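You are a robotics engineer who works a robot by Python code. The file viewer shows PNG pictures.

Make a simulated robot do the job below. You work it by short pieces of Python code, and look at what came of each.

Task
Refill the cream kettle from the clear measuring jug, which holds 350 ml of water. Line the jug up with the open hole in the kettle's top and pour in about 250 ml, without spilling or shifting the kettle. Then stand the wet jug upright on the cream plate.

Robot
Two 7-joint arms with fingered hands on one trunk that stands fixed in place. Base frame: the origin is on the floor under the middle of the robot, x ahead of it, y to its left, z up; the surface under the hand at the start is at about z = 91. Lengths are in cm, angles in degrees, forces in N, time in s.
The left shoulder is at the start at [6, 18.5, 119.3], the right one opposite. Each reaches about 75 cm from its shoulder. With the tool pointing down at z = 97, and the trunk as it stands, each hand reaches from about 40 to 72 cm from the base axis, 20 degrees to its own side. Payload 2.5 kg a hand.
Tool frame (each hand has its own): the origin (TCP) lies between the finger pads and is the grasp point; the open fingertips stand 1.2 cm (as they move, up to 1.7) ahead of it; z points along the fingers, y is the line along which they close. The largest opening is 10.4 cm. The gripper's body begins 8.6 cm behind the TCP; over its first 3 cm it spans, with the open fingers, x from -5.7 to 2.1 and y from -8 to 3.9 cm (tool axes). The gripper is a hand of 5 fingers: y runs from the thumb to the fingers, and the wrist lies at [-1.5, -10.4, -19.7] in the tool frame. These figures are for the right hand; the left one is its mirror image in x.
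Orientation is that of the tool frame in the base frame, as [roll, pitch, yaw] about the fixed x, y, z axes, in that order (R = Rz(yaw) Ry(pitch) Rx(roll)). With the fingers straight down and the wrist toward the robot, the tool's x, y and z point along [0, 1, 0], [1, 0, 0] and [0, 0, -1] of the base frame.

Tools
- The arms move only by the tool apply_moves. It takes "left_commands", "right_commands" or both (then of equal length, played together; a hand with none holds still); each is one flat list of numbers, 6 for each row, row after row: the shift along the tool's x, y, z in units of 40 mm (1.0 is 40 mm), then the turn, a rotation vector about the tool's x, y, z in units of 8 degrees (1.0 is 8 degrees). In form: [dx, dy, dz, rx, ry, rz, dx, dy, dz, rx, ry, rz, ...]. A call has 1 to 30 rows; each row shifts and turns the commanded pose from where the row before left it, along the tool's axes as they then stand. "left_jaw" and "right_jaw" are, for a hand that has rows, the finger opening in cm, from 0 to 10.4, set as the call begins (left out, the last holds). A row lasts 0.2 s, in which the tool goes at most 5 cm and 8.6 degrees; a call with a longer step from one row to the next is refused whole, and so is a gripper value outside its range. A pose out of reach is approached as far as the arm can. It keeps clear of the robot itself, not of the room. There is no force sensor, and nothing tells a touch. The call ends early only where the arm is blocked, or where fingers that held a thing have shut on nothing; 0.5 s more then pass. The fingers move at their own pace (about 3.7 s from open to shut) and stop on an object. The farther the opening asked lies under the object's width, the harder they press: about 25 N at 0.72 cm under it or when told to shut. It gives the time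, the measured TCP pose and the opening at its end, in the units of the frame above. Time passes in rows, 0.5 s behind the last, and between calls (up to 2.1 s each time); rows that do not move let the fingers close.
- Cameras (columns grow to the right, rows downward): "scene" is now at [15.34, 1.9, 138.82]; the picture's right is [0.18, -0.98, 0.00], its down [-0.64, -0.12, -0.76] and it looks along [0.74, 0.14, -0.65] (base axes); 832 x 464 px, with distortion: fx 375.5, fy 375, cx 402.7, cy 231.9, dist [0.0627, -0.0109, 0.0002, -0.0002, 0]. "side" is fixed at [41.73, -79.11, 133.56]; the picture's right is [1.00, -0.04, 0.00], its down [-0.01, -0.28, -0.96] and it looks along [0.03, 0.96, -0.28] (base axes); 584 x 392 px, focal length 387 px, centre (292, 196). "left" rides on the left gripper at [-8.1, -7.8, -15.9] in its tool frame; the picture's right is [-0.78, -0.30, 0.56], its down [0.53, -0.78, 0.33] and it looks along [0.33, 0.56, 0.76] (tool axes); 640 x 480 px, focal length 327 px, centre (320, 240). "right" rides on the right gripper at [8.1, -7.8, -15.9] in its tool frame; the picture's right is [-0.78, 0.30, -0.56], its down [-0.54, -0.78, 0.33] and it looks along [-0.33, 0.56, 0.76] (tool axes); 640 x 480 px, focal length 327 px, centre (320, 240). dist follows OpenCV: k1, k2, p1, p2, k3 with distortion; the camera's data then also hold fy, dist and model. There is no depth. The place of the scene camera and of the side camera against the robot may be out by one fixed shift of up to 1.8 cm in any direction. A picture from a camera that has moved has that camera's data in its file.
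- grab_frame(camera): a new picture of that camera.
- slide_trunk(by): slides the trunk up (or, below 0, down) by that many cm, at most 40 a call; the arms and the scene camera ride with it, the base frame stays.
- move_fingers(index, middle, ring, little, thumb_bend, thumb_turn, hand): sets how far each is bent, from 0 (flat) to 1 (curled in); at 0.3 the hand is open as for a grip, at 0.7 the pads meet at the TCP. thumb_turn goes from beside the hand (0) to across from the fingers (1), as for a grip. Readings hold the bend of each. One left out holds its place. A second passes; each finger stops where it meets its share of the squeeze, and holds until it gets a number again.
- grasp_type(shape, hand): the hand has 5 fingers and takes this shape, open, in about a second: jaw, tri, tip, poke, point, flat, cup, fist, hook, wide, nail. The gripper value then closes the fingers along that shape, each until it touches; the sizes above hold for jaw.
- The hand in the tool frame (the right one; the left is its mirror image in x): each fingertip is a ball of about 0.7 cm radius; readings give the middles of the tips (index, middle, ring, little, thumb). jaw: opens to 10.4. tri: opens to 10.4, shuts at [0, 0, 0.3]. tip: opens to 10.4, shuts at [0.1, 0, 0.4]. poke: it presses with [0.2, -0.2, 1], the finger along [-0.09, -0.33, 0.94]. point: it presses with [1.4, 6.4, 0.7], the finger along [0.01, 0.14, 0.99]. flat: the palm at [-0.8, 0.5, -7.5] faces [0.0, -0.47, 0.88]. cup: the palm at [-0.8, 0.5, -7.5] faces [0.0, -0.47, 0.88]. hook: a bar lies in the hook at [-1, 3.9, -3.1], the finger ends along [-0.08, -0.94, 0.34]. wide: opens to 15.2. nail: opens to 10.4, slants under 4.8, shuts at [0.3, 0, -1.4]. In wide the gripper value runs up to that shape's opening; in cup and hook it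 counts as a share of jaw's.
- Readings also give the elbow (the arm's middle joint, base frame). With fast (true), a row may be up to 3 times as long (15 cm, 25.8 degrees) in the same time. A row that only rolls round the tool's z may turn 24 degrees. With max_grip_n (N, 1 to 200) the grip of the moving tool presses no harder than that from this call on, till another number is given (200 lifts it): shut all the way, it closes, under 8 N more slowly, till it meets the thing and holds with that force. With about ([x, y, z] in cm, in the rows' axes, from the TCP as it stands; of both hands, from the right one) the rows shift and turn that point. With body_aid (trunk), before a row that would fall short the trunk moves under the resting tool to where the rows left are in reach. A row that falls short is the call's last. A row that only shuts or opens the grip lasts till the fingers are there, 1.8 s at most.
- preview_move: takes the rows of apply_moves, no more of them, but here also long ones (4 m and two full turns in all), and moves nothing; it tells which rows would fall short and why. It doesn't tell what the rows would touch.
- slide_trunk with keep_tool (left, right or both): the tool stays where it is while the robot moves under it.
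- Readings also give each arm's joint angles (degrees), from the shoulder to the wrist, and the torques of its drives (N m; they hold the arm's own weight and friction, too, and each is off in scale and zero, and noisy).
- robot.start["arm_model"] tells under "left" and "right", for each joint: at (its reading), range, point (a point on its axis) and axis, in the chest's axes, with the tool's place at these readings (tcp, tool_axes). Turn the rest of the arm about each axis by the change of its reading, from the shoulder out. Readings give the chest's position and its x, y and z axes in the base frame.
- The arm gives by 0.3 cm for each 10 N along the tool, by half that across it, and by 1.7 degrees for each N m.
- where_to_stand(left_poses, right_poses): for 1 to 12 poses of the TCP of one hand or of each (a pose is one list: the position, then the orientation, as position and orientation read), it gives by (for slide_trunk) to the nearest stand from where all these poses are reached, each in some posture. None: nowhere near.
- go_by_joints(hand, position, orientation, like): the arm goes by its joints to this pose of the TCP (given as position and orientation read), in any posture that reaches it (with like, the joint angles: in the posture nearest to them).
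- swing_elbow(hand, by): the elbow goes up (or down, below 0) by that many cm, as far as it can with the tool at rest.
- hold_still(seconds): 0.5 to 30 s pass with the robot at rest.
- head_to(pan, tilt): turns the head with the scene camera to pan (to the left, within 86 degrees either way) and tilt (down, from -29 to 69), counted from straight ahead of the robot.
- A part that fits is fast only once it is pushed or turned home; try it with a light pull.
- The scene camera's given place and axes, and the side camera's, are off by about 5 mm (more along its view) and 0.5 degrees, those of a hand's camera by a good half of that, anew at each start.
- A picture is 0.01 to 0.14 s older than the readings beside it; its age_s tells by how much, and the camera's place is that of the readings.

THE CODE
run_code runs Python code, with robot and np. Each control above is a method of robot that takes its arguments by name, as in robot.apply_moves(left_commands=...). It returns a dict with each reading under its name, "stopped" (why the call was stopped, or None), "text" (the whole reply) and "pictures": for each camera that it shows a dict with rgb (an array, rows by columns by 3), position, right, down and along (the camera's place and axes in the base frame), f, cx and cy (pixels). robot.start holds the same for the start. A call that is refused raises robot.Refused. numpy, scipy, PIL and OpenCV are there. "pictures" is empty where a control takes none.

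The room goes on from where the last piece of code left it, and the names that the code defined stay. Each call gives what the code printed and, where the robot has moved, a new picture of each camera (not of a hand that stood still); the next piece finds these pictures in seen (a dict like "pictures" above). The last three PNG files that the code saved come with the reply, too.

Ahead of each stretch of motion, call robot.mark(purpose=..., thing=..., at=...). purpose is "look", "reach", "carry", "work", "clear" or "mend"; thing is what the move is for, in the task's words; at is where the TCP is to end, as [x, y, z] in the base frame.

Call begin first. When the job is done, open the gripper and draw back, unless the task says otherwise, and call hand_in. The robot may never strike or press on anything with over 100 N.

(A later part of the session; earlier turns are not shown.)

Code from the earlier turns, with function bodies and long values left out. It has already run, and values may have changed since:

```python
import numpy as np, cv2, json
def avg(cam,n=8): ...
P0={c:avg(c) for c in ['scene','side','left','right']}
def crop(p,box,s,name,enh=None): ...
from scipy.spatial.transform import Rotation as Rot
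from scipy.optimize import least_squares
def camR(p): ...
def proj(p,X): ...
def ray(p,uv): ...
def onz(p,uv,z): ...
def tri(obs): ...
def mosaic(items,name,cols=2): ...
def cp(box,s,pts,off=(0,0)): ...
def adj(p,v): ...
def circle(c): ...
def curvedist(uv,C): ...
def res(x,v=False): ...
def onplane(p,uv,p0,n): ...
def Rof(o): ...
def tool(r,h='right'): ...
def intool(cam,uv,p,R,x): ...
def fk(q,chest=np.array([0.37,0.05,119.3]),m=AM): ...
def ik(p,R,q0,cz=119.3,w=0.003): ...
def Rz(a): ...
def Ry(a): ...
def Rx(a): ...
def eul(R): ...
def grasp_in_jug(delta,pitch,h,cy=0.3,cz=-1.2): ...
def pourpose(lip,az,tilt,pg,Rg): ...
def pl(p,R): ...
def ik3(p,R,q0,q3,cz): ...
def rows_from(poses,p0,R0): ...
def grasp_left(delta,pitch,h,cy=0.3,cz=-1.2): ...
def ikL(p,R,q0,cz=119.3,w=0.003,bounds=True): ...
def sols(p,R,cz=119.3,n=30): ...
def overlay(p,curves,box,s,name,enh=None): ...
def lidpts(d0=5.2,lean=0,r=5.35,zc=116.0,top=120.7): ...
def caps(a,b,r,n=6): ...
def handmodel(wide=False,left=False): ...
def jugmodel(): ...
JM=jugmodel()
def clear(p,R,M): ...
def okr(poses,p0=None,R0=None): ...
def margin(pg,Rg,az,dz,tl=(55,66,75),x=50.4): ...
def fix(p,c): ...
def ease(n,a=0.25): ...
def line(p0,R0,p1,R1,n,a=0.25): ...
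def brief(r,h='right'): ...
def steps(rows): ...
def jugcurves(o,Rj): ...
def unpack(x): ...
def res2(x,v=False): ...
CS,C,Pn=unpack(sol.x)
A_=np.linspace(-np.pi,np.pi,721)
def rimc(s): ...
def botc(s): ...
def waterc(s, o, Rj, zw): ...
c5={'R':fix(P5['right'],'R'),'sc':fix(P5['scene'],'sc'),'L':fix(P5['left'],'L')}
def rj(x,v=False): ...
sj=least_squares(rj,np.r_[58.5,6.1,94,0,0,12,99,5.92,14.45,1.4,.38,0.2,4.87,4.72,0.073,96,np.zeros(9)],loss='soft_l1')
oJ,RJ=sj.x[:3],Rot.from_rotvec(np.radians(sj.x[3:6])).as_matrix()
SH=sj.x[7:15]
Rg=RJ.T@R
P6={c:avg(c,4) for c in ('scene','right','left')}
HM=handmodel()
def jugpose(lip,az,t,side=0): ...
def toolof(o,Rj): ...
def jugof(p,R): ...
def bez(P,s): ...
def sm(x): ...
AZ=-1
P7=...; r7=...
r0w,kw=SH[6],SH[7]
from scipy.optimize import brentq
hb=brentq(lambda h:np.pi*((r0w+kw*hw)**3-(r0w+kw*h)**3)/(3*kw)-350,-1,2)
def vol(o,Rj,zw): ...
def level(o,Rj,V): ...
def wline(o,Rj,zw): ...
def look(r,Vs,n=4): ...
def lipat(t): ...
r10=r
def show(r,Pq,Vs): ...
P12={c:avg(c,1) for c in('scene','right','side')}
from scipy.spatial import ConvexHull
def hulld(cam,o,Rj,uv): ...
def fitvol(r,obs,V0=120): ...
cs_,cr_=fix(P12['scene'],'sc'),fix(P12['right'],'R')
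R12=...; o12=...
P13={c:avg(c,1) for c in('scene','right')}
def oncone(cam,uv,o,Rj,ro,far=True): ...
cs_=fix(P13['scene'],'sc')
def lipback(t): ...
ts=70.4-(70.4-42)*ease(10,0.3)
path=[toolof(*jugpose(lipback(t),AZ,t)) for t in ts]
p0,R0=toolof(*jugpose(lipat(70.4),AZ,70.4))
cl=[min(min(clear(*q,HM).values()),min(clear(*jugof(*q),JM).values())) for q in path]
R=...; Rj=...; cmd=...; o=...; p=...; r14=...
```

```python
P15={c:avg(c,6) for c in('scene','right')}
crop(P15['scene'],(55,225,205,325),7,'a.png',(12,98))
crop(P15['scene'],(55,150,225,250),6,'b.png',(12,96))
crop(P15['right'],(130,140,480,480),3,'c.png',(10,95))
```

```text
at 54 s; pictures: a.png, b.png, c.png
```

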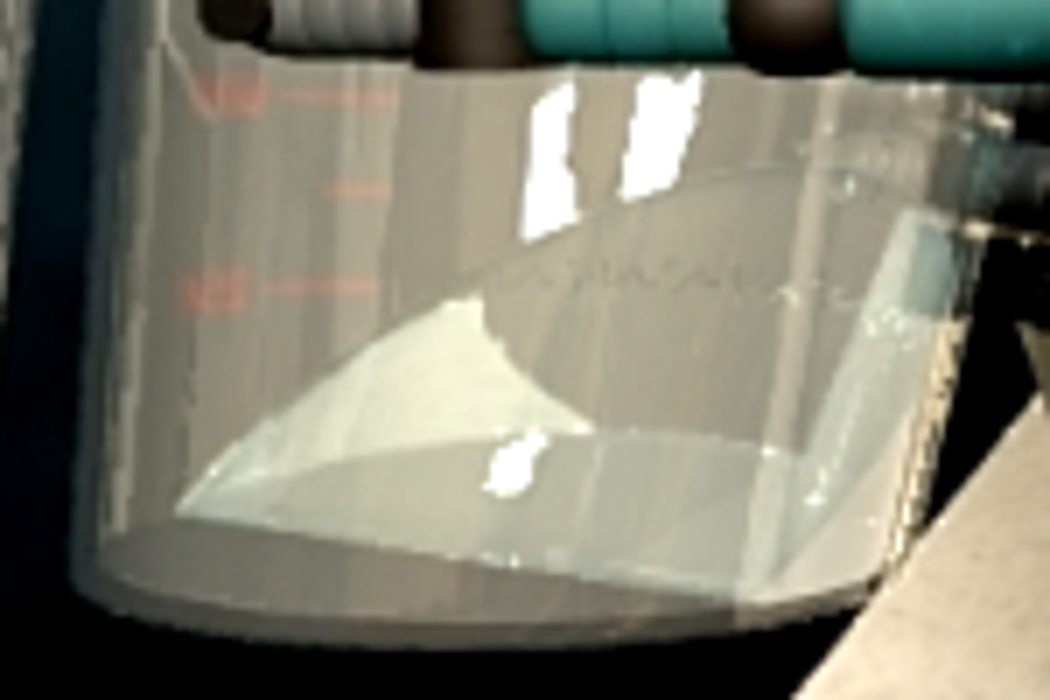

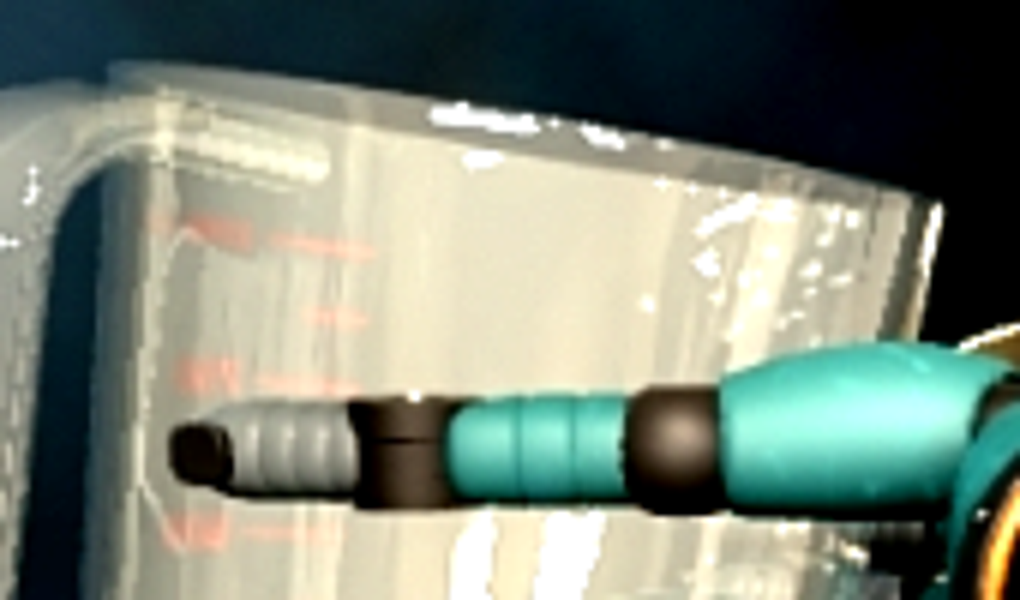

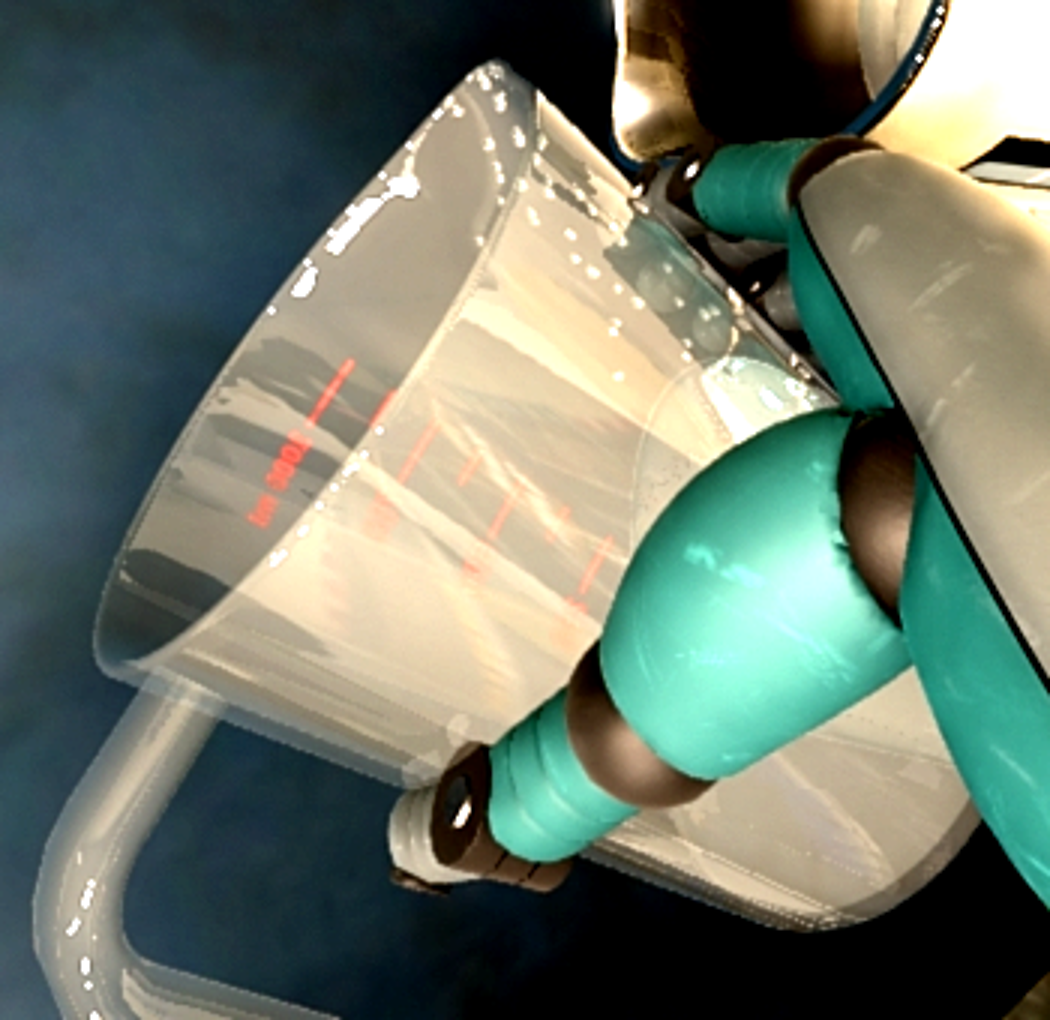

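```python
def hof(V): return brentq(lambda h:np.pi*((r0w+kw*h)**3-(r0w+kw*hb)**3)/(3*kw)-V,0,20)
def fit2(r,obs,V0):
    p,R=tool(r); o0,Rj0=jugof(p,R); c0=o0+Rj0@[0,0,7]
    def get(x):
        Rj=Rot.from_rotvec(np.radians(x[3:6])).as_matrix()@Rj0; return c0+x[:3]-Rj@[0,0,7],Rj
    def f(x,v=False):
        o,Rj=get(x); out=list(x[:3]/.6)+list(x[3:6]/2)+list(x[7:10]/.4)+list(x[10:14]/.15)+[(x[14]-69.5)/1.5,x[15]/.1]
        for cam,k,uv in obs:
            if 'dist' not in cam: cam=adj(cam,np.r_[x[7:10],0,0,0])
            if k=='hull':
                a=A_[::6]; ring=lambda rr,z:np.c_[rr*np.cos(a),rr*np.sin(a),0*a+z]
                h=ConvexHull(proj(cam,o+np.vstack([ring(6+x[10],14.4+x[11]),ring(4.93+x[12],.3+x[13]),ring(4.75+x[12],x[13])])@Rj.T)); e=(np.c_[uv,np.ones(len(uv))]@h.equations.T).max(1)
            elif k=='floor': e=curvedist(uv,proj(cam,o+circle([0,0,hb,r0w+kw*hb])@Rj.T))
            elif k=='wat': e=curvedist(uv,proj(cam,wline(o,Rj,level(o,Rj,x[6]))))
            else:
                hh=np.array([hof(V) for V in k])+x[15]; rr=4.95+kw*hh; a=np.radians(x[14])
                e=(proj(cam,o+np.c_[rr*np.cos(a),rr*np.sin(a),hh]@Rj.T)-uv).ravel()
            out+=list(e/0.6)
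            if v: print(k,e)
        return np.array(out)
    s=least_squares(f,np.r_[np.zeros(6),V0,np.zeros(7),69.5,0],loss='soft_l1',x_scale=[1]*6+[30]+[1]*9); f(s.x,True); o,Rj=get(s.x)
    print(s.x,'tilt',np.degrees(np.arccos(Rj[2,2])),'sd',np.sqrt(np.linalg.inv(s.jac.T@s.jac)[6,6])); return o,Rj,s.x
cs_,cr_=fix(P15['scene'],'sc'),fix(P15['right'],'R')
b1=(55,225)
o15,R15,x15=fit2(r14,[(cs_,'floor',cp(b1,7,[(330,460),(450,440),(600,430),(720,440),(240,490),(98,560),(200,608),(430,625),(650,615)])),
(cs_,'wat',cp(b1,7,[(235,445),(300,392),(380,338),(450,297),(530,243),(630,198),(760,168),(870,178),(935,215),(880,450),(790,570),(300,533),(500,567),(700,600)])),
(cs_,'hull',np.vstack([cp(b1,7,[(70,560),(90,200),(200,632),(450,652),(700,638),(960,380),(925,520)]),cp((55,150),6,[(108,80),(97,300),(300,76),(680,138),(880,182),(935,270)])])),
(cs_,(250,375,500,750,875,1000),np.vstack([cp(b1,7,[(378,286),(390,190),(398,97)]),cp((55,150),6,[(360,386),(368,320),(376,253)])])),
(cr_,(250,500,750,1000),cp((130,140),3,[(610,536),(523,479),(437,420),(352,359)])),
(cr_,'wat',cp((130,140),3,[(634,480),(650,415),(690,367),(740,354)])),
(cr_,'floor',cp((130,140),3,[(890,888),(960,818)])),
(cr_,'hull',cp((130,140),3,[(93,640),(120,550),(215,378),(270,305),(810,932),(900,905),(250,733),(380,783),(600,864),(740,915)]))],110)
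```

```text
floor [4.39 6.3  7.86 7.64 1.61 0.3  1.14 0.64 0.01]
wat [ 0.49 -0.2  -1.05 -1.59 -0.25  0.19  0.04 -0.62 -0.18 -1.06  0.92  0.19  0.27  0.17]
hull [-0.29 -0.02 -0.14  0.07 -0.13  0.5   0.1   0.33 -0.07  0.45  0.69  0.37 -0.11]
(250, 375, 500, 750, 875, 1000) [ 0.28 -0.08  0.13 -0.23  0.44 -0.09 -0.08 -0.04 -0.23 -0.5  -0.44 -0.34]
(250, 500, 750, 1000) [ 1.13  0.76  0.52 -0.31  0.05 -0.38 -0.48  0.39]
wat [0.85 1.13 0.39 0.25]
floor [0.54 0.05]
hull [-0.26 -0.18  0.11 -0.88  0.07  0.44 -0.18  0.28 -0.07 -0.46]
[ -0.15  -0.41   0.7   -0.13  -0.43  -0.09 116.22  -0.34  -0.48   0.1   -0.05  -0.21   0.08  -0.15  70.17  -0.2 ] tilt 41.985325920394686 sd 2.9078748353445936
at 54 s; pictures: none, as the robot has not moved
```

```python
obs15=[(cs_,'floor',cp(b1,7,[(98,560),(200,608),(430,625),(650,615),(135,530)])),
(cs_,'wat',cp(b1,7,[(235,445),(300,392),(380,338),(450,297),(530,243),(630,198),(760,168),(870,178),(935,215),(880,450),(790,570),(300,533),(500,567),(700,600)])),
(cs_,'hull',np.vstack([cp(b1,7,[(70,560),(90,200),(200,632),(450,652),(700,638),(960,380),(925,520)]),cp((55,150),6,[(108,80),(97,300),(300,76),(680,138),(880,182),(935,270)])])),
(cs_,(250,375,500,750,875,1000),np.vstack([cp(b1,7,[(378,286),(390,190),(398,97)]),cp((55,150),6,[(360,386),(368,320),(376,253)])])),
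(cr_,(250,500,750,1000),cp((130,140),3,[(610,536),(523,479),(437,420),(352,359)])),
(cr_,'wat',cp((130,140),3,[(634,480),(650,415),(690,367),(740,354)])),
(cr_,'floor',cp((130,140),3,[(890,888),(960,818)])),
(cr_,'hull',cp((130,140),3,[(93,640),(120,550),(215,378),(270,305),(810,932),(900,905),(250,733),(380,783),(600,864),(740,915)]))]
o15,R15,x15=fit2(r14,obs15,110)
crop(P7['scene'],(45,160,215,340),5.8,'a.png',(12,96))
crop(P7['right'],(130,140,480,480),3,'b.png',(10,95))
```

```text
floor [ 0.84  0.48  0.02 -0.56  0.65]
wat [ 0.48 -0.3  -1.23 -1.82 -0.54 -0.14 -0.33 -0.95 -0.29 -0.64  1.4  -1.18 -0.76 -0.5 ]
hull [-0.05  0.04 -0.18  0.09 -0.1   0.4  -0.03  0.07 -0.2   0.44  0.57  0.28 -0.11]
(250, 375, 500, 750, 875, 1000) [ 0.46 -0.4   0.27 -0.42  0.54 -0.17 -0.06  0.1  -0.25 -0.26 -0.5   0.  ]
(250, 500, 750, 1000) [ 0.76  0.74  0.3  -0.23  0.03 -0.18 -0.26  0.74]
wat [ 0.35  0.54 -0.1   0.2 ]
floor [ 0.44 -0.17]
hull [-0.41 -0.14  0.37 -0.61 -0.02  0.38  0.03  0.42 -0.04 -0.51]
[ -0.01  -0.09   0.32   0.39  -0.33   0.84 125.    -0.08  -0.33  -0.07   0.02  -0.01   0.12  -0.08  69.29  -0.01] tilt 42.09997182342539 sd 2.391222553649578
at 54 s; pictures: a.png, b.png
```

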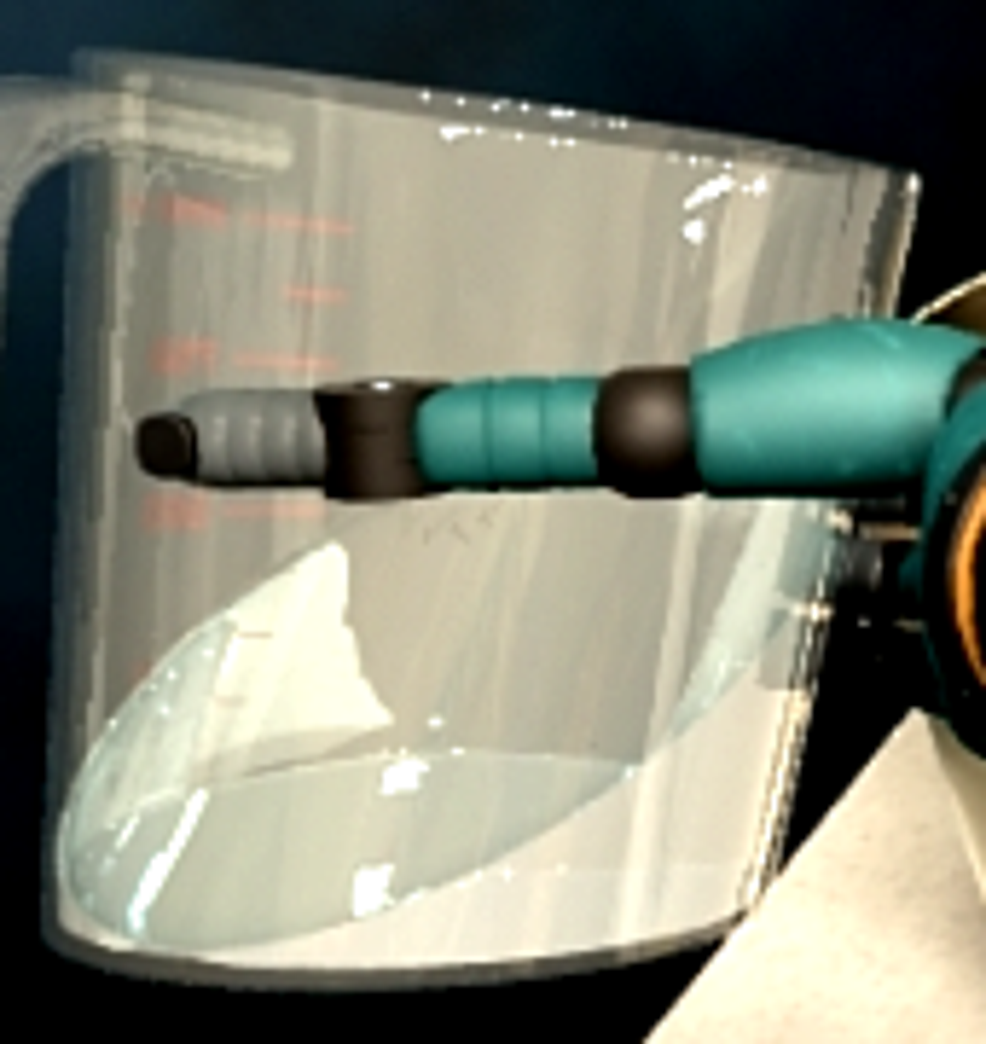

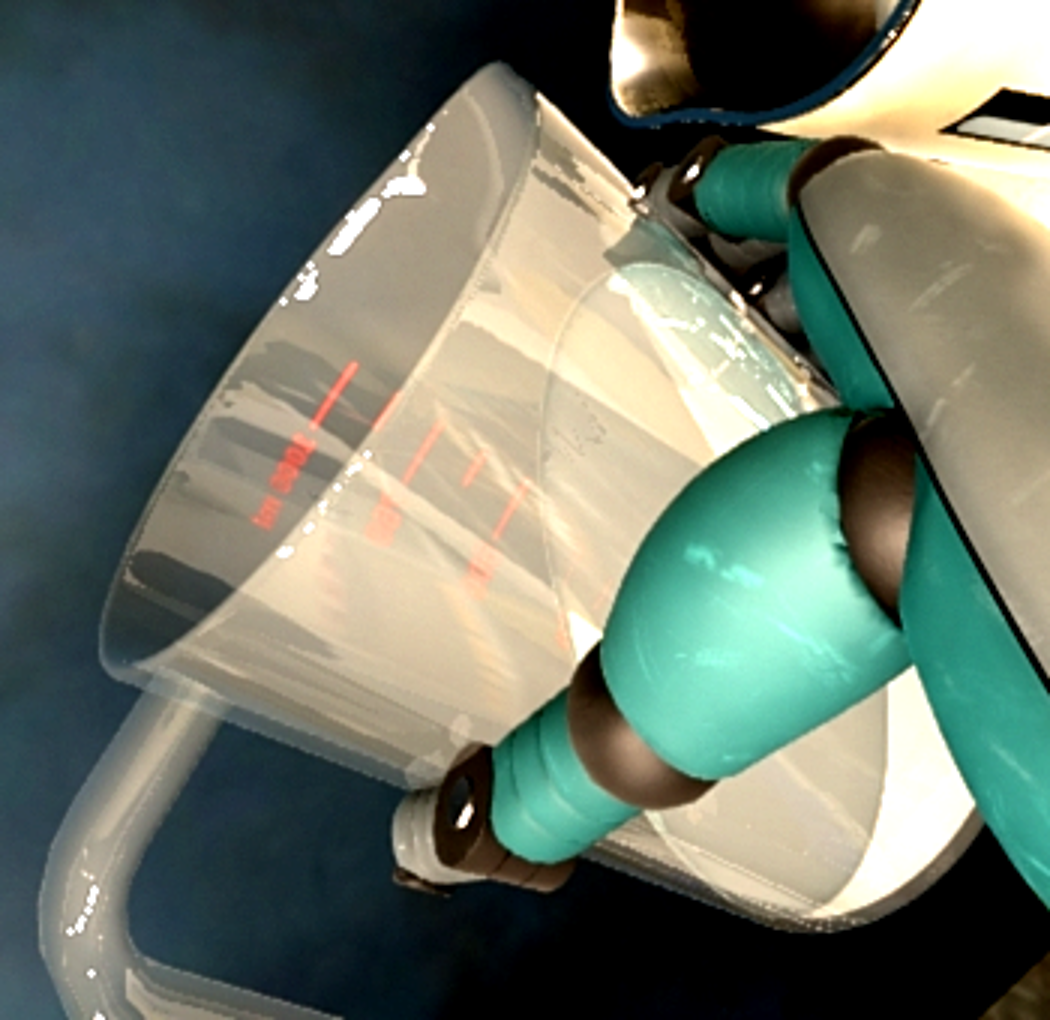

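```python
cs7,cr7=fix(P7['scene'],'sc'),fix(P7['right'],'R'); b2=(45,160)
obs7=[(cs7,'floor',cp(b2,5.8,[(58,915),(130,955),(350,973),(600,953),(720,922)])),
(cs7,'wat',cp(b2,5.8,[(60,850),(85,760),(150,675),(230,607),(330,541),(100,925),(200,950),(330,925),(480,866),(630,775),(730,685),(800,595)])),
(cs7,'hull',cp(b2,5.8,[(40,920),(52,500),(68,150),(150,978),(350,993),(600,972),(830,640),(775,880),(910,250),(300,68),(680,126),(850,160)])),
(cs7,(500,750,875,1000),cp(b2,5.8,[(325,511),(338,363),(346,296),(353,231)])),
(cr7,(500,750,1000),cp((130,140),3,[(528,482),(442,423),(357,362)])),
(cr7,'wat',cp((130,140),3,[(538,460),(552,350),(590,288),(645,262),(553,580),(700,888)])),
(cr7,'floor',cp((130,140),3,[(890,888),(960,825)])),
(cr7,'hull',cp((130,140),3,[(99,640),(124,550),(220,378),(275,305),(815,932),(905,905),(250,733),(380,783),(600,864),(740,915)]))]
fit2(r7,obs7,350);
overlay(cs_,[wline(o15,R15,level(o15,R15,V))[::8] for V in (125,100)]+[o15+circle([0,0,hb,r0w+kw*hb])[::10]@R15.T],(55,225,205,325),7,'a.png',(12,98))
```

```text
floor [ 0.15 -0.04  0.08 -0.09  0.14]
wat [ 0.29  0.64  0.12 -1.02 -2.15  0.16  0.42 -0.29 -0.24 -0.07 -0.5  -0.73]
hull [-0.99  0.12  0.03 -0.44  0.09  0.02  1.55  1.53 -0.    0.21  0.33 -0.13]
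(500, 750, 875, 1000) [ 0.01 -0.44  0.29  0.05  0.05 -0.12 -0.08 -0.16]
(500, 750, 1000) [ 0.04 -0.12  0.06 -0.09  0.08  0.85]
wat [ 0.49  0.34 -0.94 -0.02  0.01  3.93]
floor [-0.94  0.26]
hull [-0.98  0.14  0.63 -0.19 -0.1   1.44 -0.07  0.29 -0.21 -0.7 ]
[  0.    -0.1    0.15  -0.13  -0.01   0.12 349.62  -0.18  -0.3    0.01   0.01   0.03   0.06  -0.05  69.55  -0.03] tilt 41.80287506851803 sd 3.386358635807518
at 54 s; pictures: a.png
```

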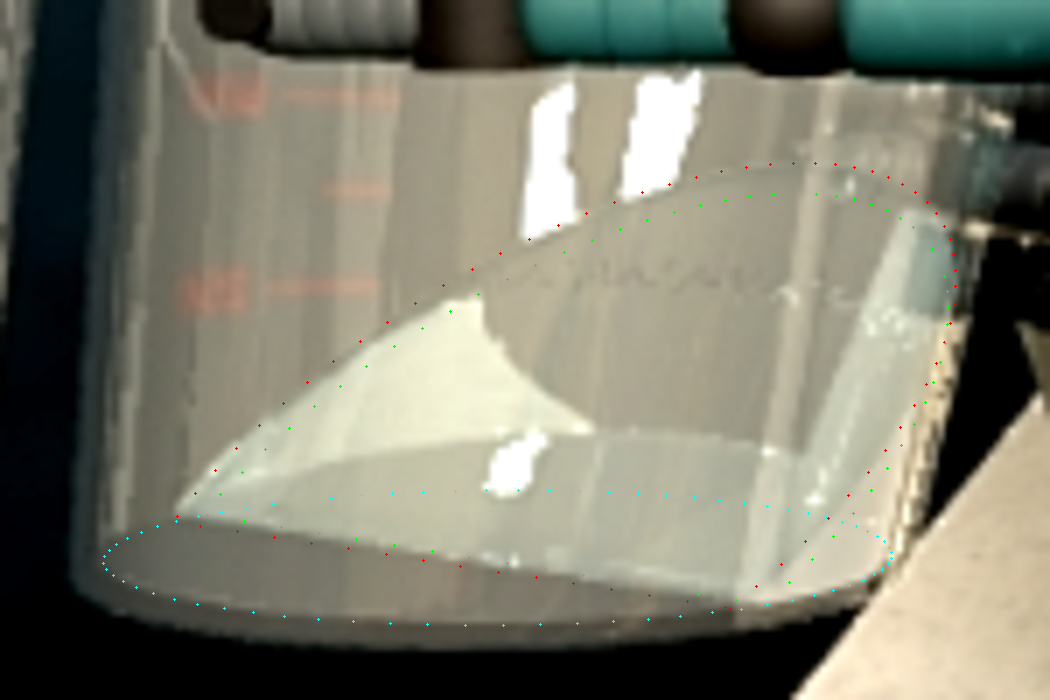

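```python
TE=72.7
ts=[43,45.5,49,53,57,60.5,63.5,66,68,69.5,70.7,71.6,72.3]+[TE]*15
down=[toolof(*jugpose(lipback(t),AZ,t)) for t in ts]
up=[toolof(*jugpose(lipback(t),AZ,t)) for t in TE-(TE-42)*ease(10,0.3)]
cl=[min(min(clear(*q,HM).values()),min(clear(*jugof(*q),JM).values())) for q in down[:14]]; print(cl)
ok=okr(down[:14]+up,*cmd); print(ok)
if ok[0] and min(cl)>1.2:
    robot.mark(purpose='work',thing='pour the rest of the 250 ml into the cream kettle',at=[round(float(v),1) for v in down[-1][0]])
    r=robot.apply_moves(right_commands=rows_from(down,*cmd)); r16=r
    P16={'right':avg('right',1)}
    if r['stopped'] is None:
        robot.mark(purpose='work',thing='end the pour: tilt the jug back over the kettle',at=[round(float(v),1) for v in up[-1][0]])
        r=robot.apply_moves(right_commands=rows_from(up,*down[-1])); cmd=up[-1]
    brief(r16); brief(r); r17=r
    crop(P16['right'],(160,40,520,460),2,'a.png')
```

```text
[2.7, 2.6, 2.3, 2.0, 1.8, 1.8, 1.8, 1.7, 1.6, 1.7, 1.7, 1.7, 1.7, 1.7]
(True, 'every row is in reach')
stopped None t 59.4
  position [43.69, 36.19, 119.7]
  orientation [-83.3, -19.0, 3.9]
  grip_width 11.15
  bend [0.26, 0.28, 0.29, 0.32, 0.38, 0.97]
  fingertips [[0.55, 6.62, -0.18], [-1.13, 6.36, 0.19], [-2.79, 6.12, -0.08], [-4.36, 5.62, -1.93], [-0.02, -6.35, 0.01]]
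  joint angles [90.0, -16.4, -86.7, 56.9, -75.5, 32.6, -40.5]
  joint torques [10.87, 0.09, 5.55, 0.51, 0.23, -1.5, 0.01]
  elbow [31.12, -9.1, 125.97]
  chest [0.37, 0.24, 125.78]
stopped None t 62.4
  position [41.17, 36.24, 120.08]
  orientation [-86.9, -49.0, 5.9]
  grip_width 11.15
  bend [0.26, 0.28, 0.29, 0.32, 0.38, 0.97]
  fingertips [[0.55, 6.62, -0.18], [-1.13, 6.36, 0.19], [-2.79, 6.12, -0.08], [-4.36, 5.62, -1.93], [-0.02, -6.35, 0.01]]
  joint angles [89.2, -13.0, -90.2, 75.0, -130.8, 28.1, -10.7]
  joint torques [11.05, 0.08, 6.38, 0.18, -0.44, -1.16, 0.01]
  elbow [31.74, -10.25, 125.18]
  chest [0.49, 0.31, 125.59]
at 63 s; pictures: scene, side, a.png
```

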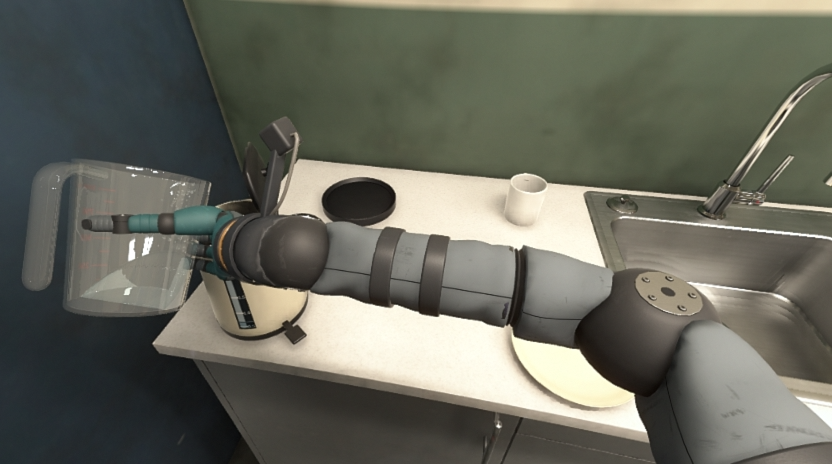

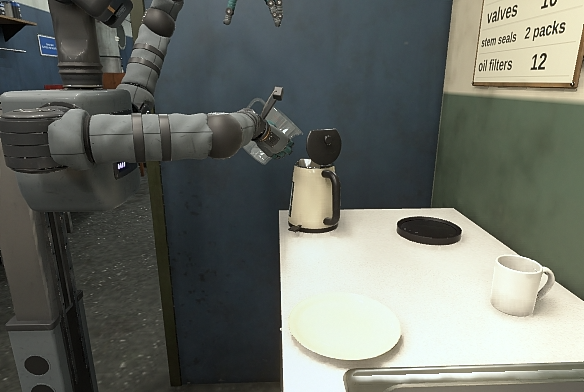

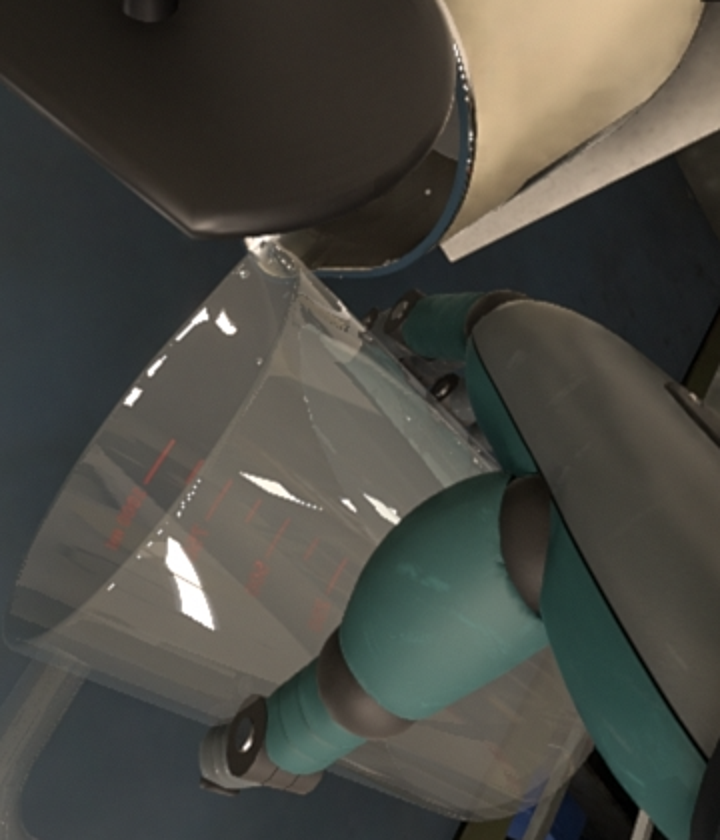

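```python
P17={c:avg(c,6) for c in('scene','right')}
crop(P17['scene'],(55,225,205,325),7,'a.png',(12,98))
crop(P17['scene'],(55,150,225,250),6,'b.png',(12,96))
crop(P17['right'],(130,140,480,480),3,'c.png',(10,95))
```

```text
at 63 s; pictures: a.png, b.png, c.png
```

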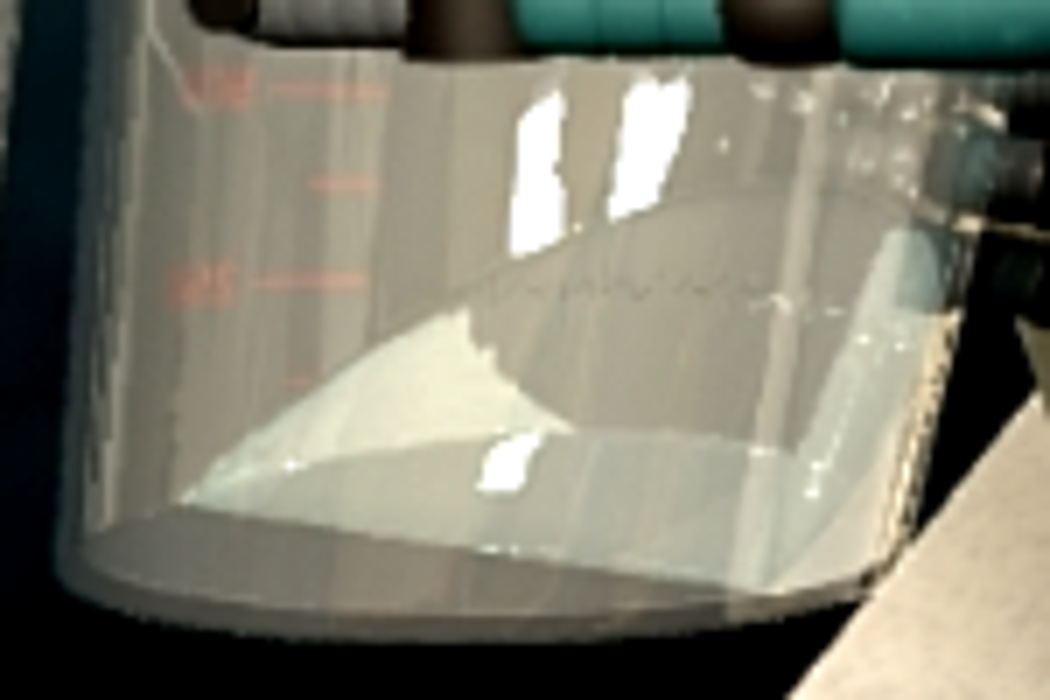

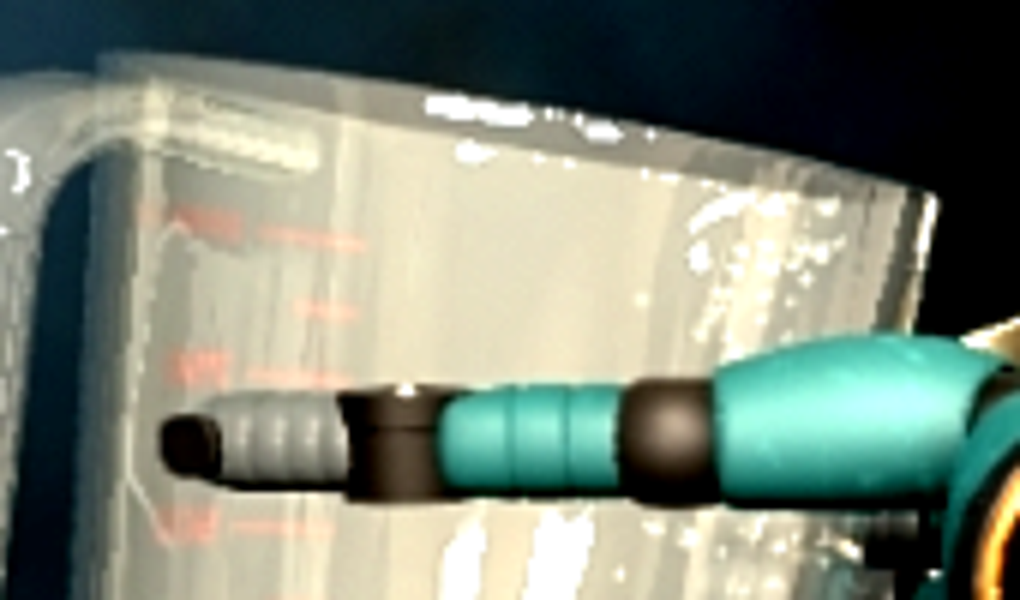

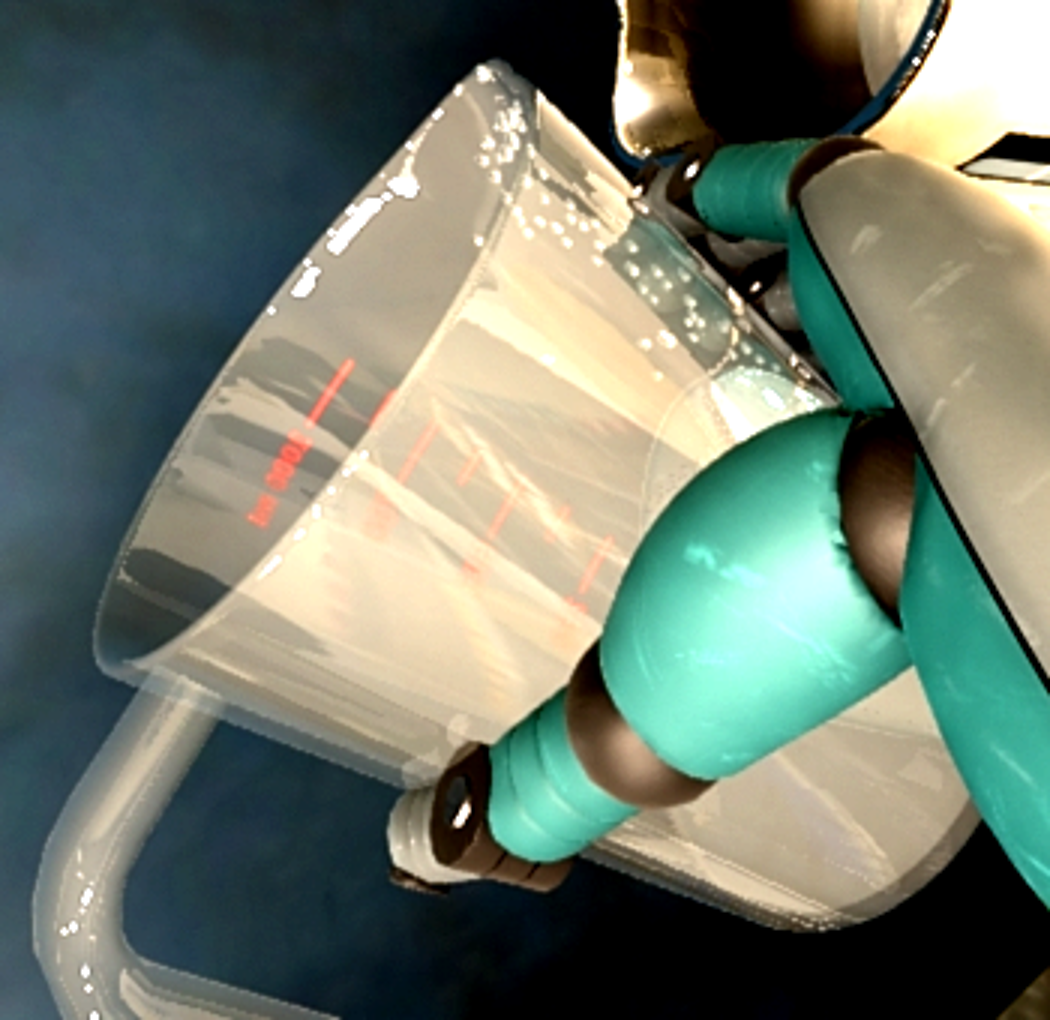

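```python
cs_,cr_=fix(P17['scene'],'sc'),fix(P17['right'],'R')
obs17=[(cs_,'floor',cp(b1,7,[(85,553),(190,601),(420,618),(650,608),(125,520)])),
(cs_,'wat',cp(b1,7,[(235,448),(300,398),(380,345),(450,310),(520,258),(620,218),(760,186),(870,198),(925,230),(880,445),(790,572),(300,520),(500,551),(700,585)])),
(cs_,'hull',np.vstack([cp(b1,7,[(56,553),(77,200),(190,625),(440,644),(700,630),(955,375),(920,515)]),cp((55,150),6,[(97,70),(86,300),(300,67),(680,130),(880,175),(930,265)])])),
(cs_,(250,375,500,750,875,1000),np.vstack([cp(b1,7,[(366,280),(378,185),(387,92)]),cp((55,150),6,[(350,378),(358,313),(366,245)])])),
(cr_,(250,500,750,1000),cp((130,140),3,[(610,536),(523,479),(437,420),(352,359)])),
(cr_,'wat',cp((130,140),3,[(644,490),(662,423),(700,380),(745,368)])),
(cr_,'floor',cp((130,140),3,[(890,888),(960,818)])),
(cr_,'hull',cp((130,140),3,[(93,640),(120,550),(215,378),(270,305),(810,932),(900,905),(250,733),(380,783),(600,864),(740,915)]))]
o17,R17,x17=fit2(r17,obs17,105)
crop(P6['scene'],(500,285,655,415),6,'a.png',(25,99.9))
crop(P0['side'],(280,280,410,370),7,'b.png',(15,99.9))
crop(P0['right'],(165,275,290,400),7,'c.png',(25,99.9))
```

```text
floor [ 0.75  0.37 -0.05 -0.56  0.92]
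wat [ 0.81 -0.05 -0.89 -2.06 -0.26 -0.51 -0.54 -0.7   0.24 -1.05  0.91 -0.96 -0.98 -0.6 ]
hull [-0.07 -0.1  -0.16  0.   -0.1   0.69  0.25  0.15 -0.27  0.23  0.4   0.15  0.05]
(250, 375, 500, 750, 875, 1000) [ 0.61 -0.47  0.44 -0.72  0.58 -0.54  0.11  0.21 -0.06 -0.38 -0.3  -0.02]
(250, 500, 750, 1000) [ 0.77  0.93  0.3  -0.01  0.02  0.07 -0.29  1.03]
wat [ 0.82  0.7  -0.3  -0.6 ]
floor [ 0.49 -0.04]
hull [-0.34 -0.05  0.43 -0.56 -0.04  0.53 -0.03  0.35 -0.14 -0.63]
[  0.    -0.23   0.18   0.09  -0.43   0.44 104.24  -0.16  -0.22  -0.14   0.01  -0.02   0.13  -0.07  69.71  -0.03] tilt 42.11002065511265 sd 4.596930810225159e-06
at 63 s; pictures: a.png, b.png, c.png
```

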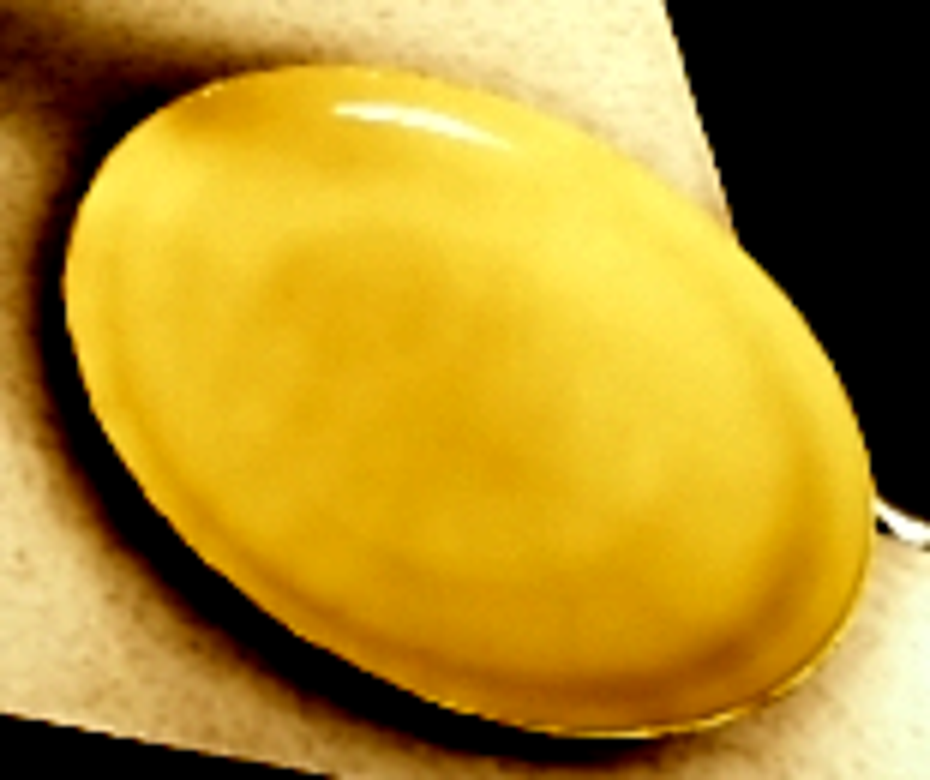

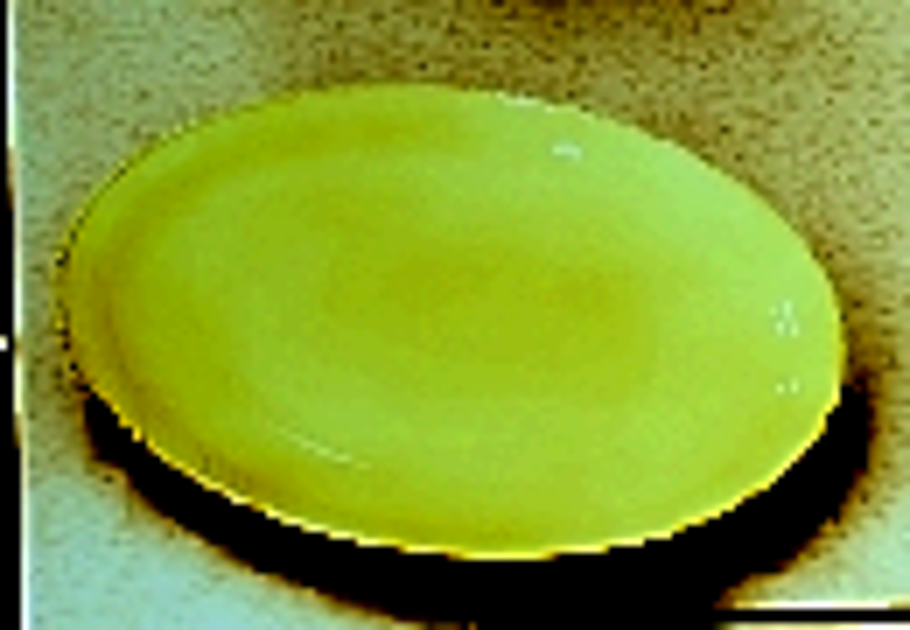

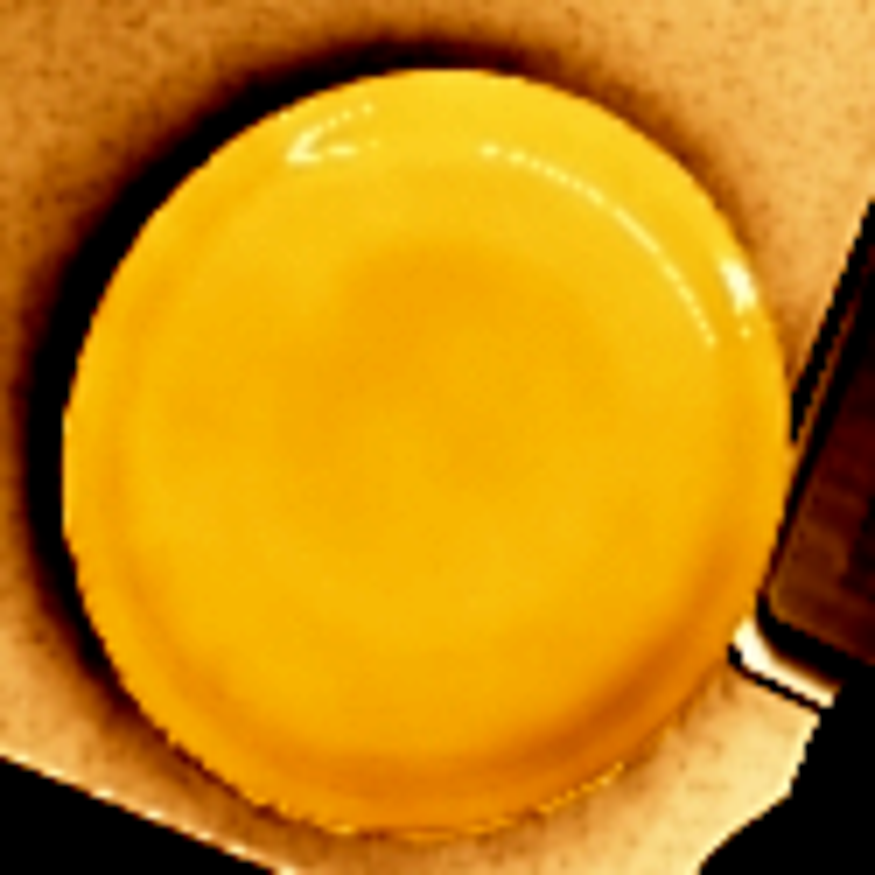

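```python
PL=np.array([53.97,-18.39,91.7]); YAW=-12
pP,RP=toolof(PL+[0,0,1.8],Rz(YAW))
p0,R0=cmd
back=[]
for s in ease(30,0.3):
    p=bez([p0,p0+[-16,-17,2],pP+[-1,10,17],pP],s)
    t=42*(1-sm(s/0.55)); az=AZ+(YAW-AZ)*sm((s-0.3)/0.7)
    back.append((p,Rz(az)@Ry(t)@Rg))
cl=[min(min(clear(*q,HM).values()),min(clear(*jugof(*q),JM).values())) for q in back]; print(cl)
print(np.array([q[0] for q in back[::3]]))
pv=back[1::2]+[(pP-[0,0,2.3],RP),(pP+RP@[0,0,-9]+[0,0,1],RP)]
ok=okr(back,p0,R0); ok2=okr(pv,p0,R0); print(steps(rows_from(back,p0,R0)),ok,ok2)
if ok[0] and ok2[0] and min(cl)>2.5:
    robot.mark(purpose='carry',thing='wet measuring jug to the cream plate',at=[round(float(v),1) for v in pP-[0,0,1.8]])
    r=robot.apply_moves(right_commands=rows_from(back,p0,R0)); brief(r); r18=r; cmd=back[-1]
    P18={c:avg(c,4) for c in ('scene','right','side')}
    p,R=tool(r); o,Rj=jugof(p,R); print(o,eul(Rj))
    cur=[o+rimc(SH)[::8]@Rj.T,o+botc(SH)[::10]@Rj.T,wline(o,Rj,level(o,Rj,100))[::10],circle(C['plate'])[::8]]
    overlay(fix(P18['right'],'R'),cur,(130,130,520,480),2.6,'a.png')
    overlay(fix(P18['scene'],'sc'),cur,(490,240,710,420),4.5,'b.png')
    overlay(fix(P18['side'],'sd'),cur,(275,225,415,370),7,'c.png')
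```

```text
[2.9, 3.3, 3.8, 3.8, 3.8, 4.0, 4.5, 5.7, 7.4, 9.2, 10.8, 12.7, 14.3, 16.1, 18.0, 20.1, 22.1, 23.6, 25.2, 26.9, 28.7, 30.4, 31.8, 33.0, 34.0, 34.7, 35.3, 35.6, 35.9, 36.0]
[[ 41.01  35.98 120.02]
 [ 39.25  33.77 120.24]
 [ 36.93  28.79 120.52]
 [ 36.38  20.83 120.4 ]
 [ 38.65  12.02 119.43]
 [ 42.7    3.31 117.44]
 [ 47.36  -4.83 114.28]
 [ 51.41 -11.84 109.84]
 [ 53.4  -16.16 105.57]
 [ 53.93 -18.12 102.85]]
(30, np.float64(3.33), np.float64(5.33)) (True, 'every row is in reach') (True, 'every row is in reach')
stopped None t 69.1
  position [53.63, -18.71, 101.94]
  orientation [168.9, -85.3, 97.4]
  grip_width 11.14
  bend [0.26, 0.28, 0.29, 0.32, 0.38, 0.97]
  fingertips [[0.55, 6.62, -0.18], [-1.13, 6.36, 0.19], [-2.85, 5.91, -0.03], [-4.36, 5.62, -1.93], [-0.02, -6.35, 0.01]]
  joint angles [61.7, 54.2, -99.6, 62.6, -146.7, -49.1, -51.6]
  joint torques [9.97, 2.44, 4.93, 0.6, 0.77, -1.4, 0.03]
  elbow [21.42, -39.16, 117.58]
  chest [0.41, -0.17, 125.73]
[ 53.61 -18.56  93.2 ] [  0.28   0.18 -11.94]
at 69 s; pictures: scene, right, side, a.png, b.png, c.png
```

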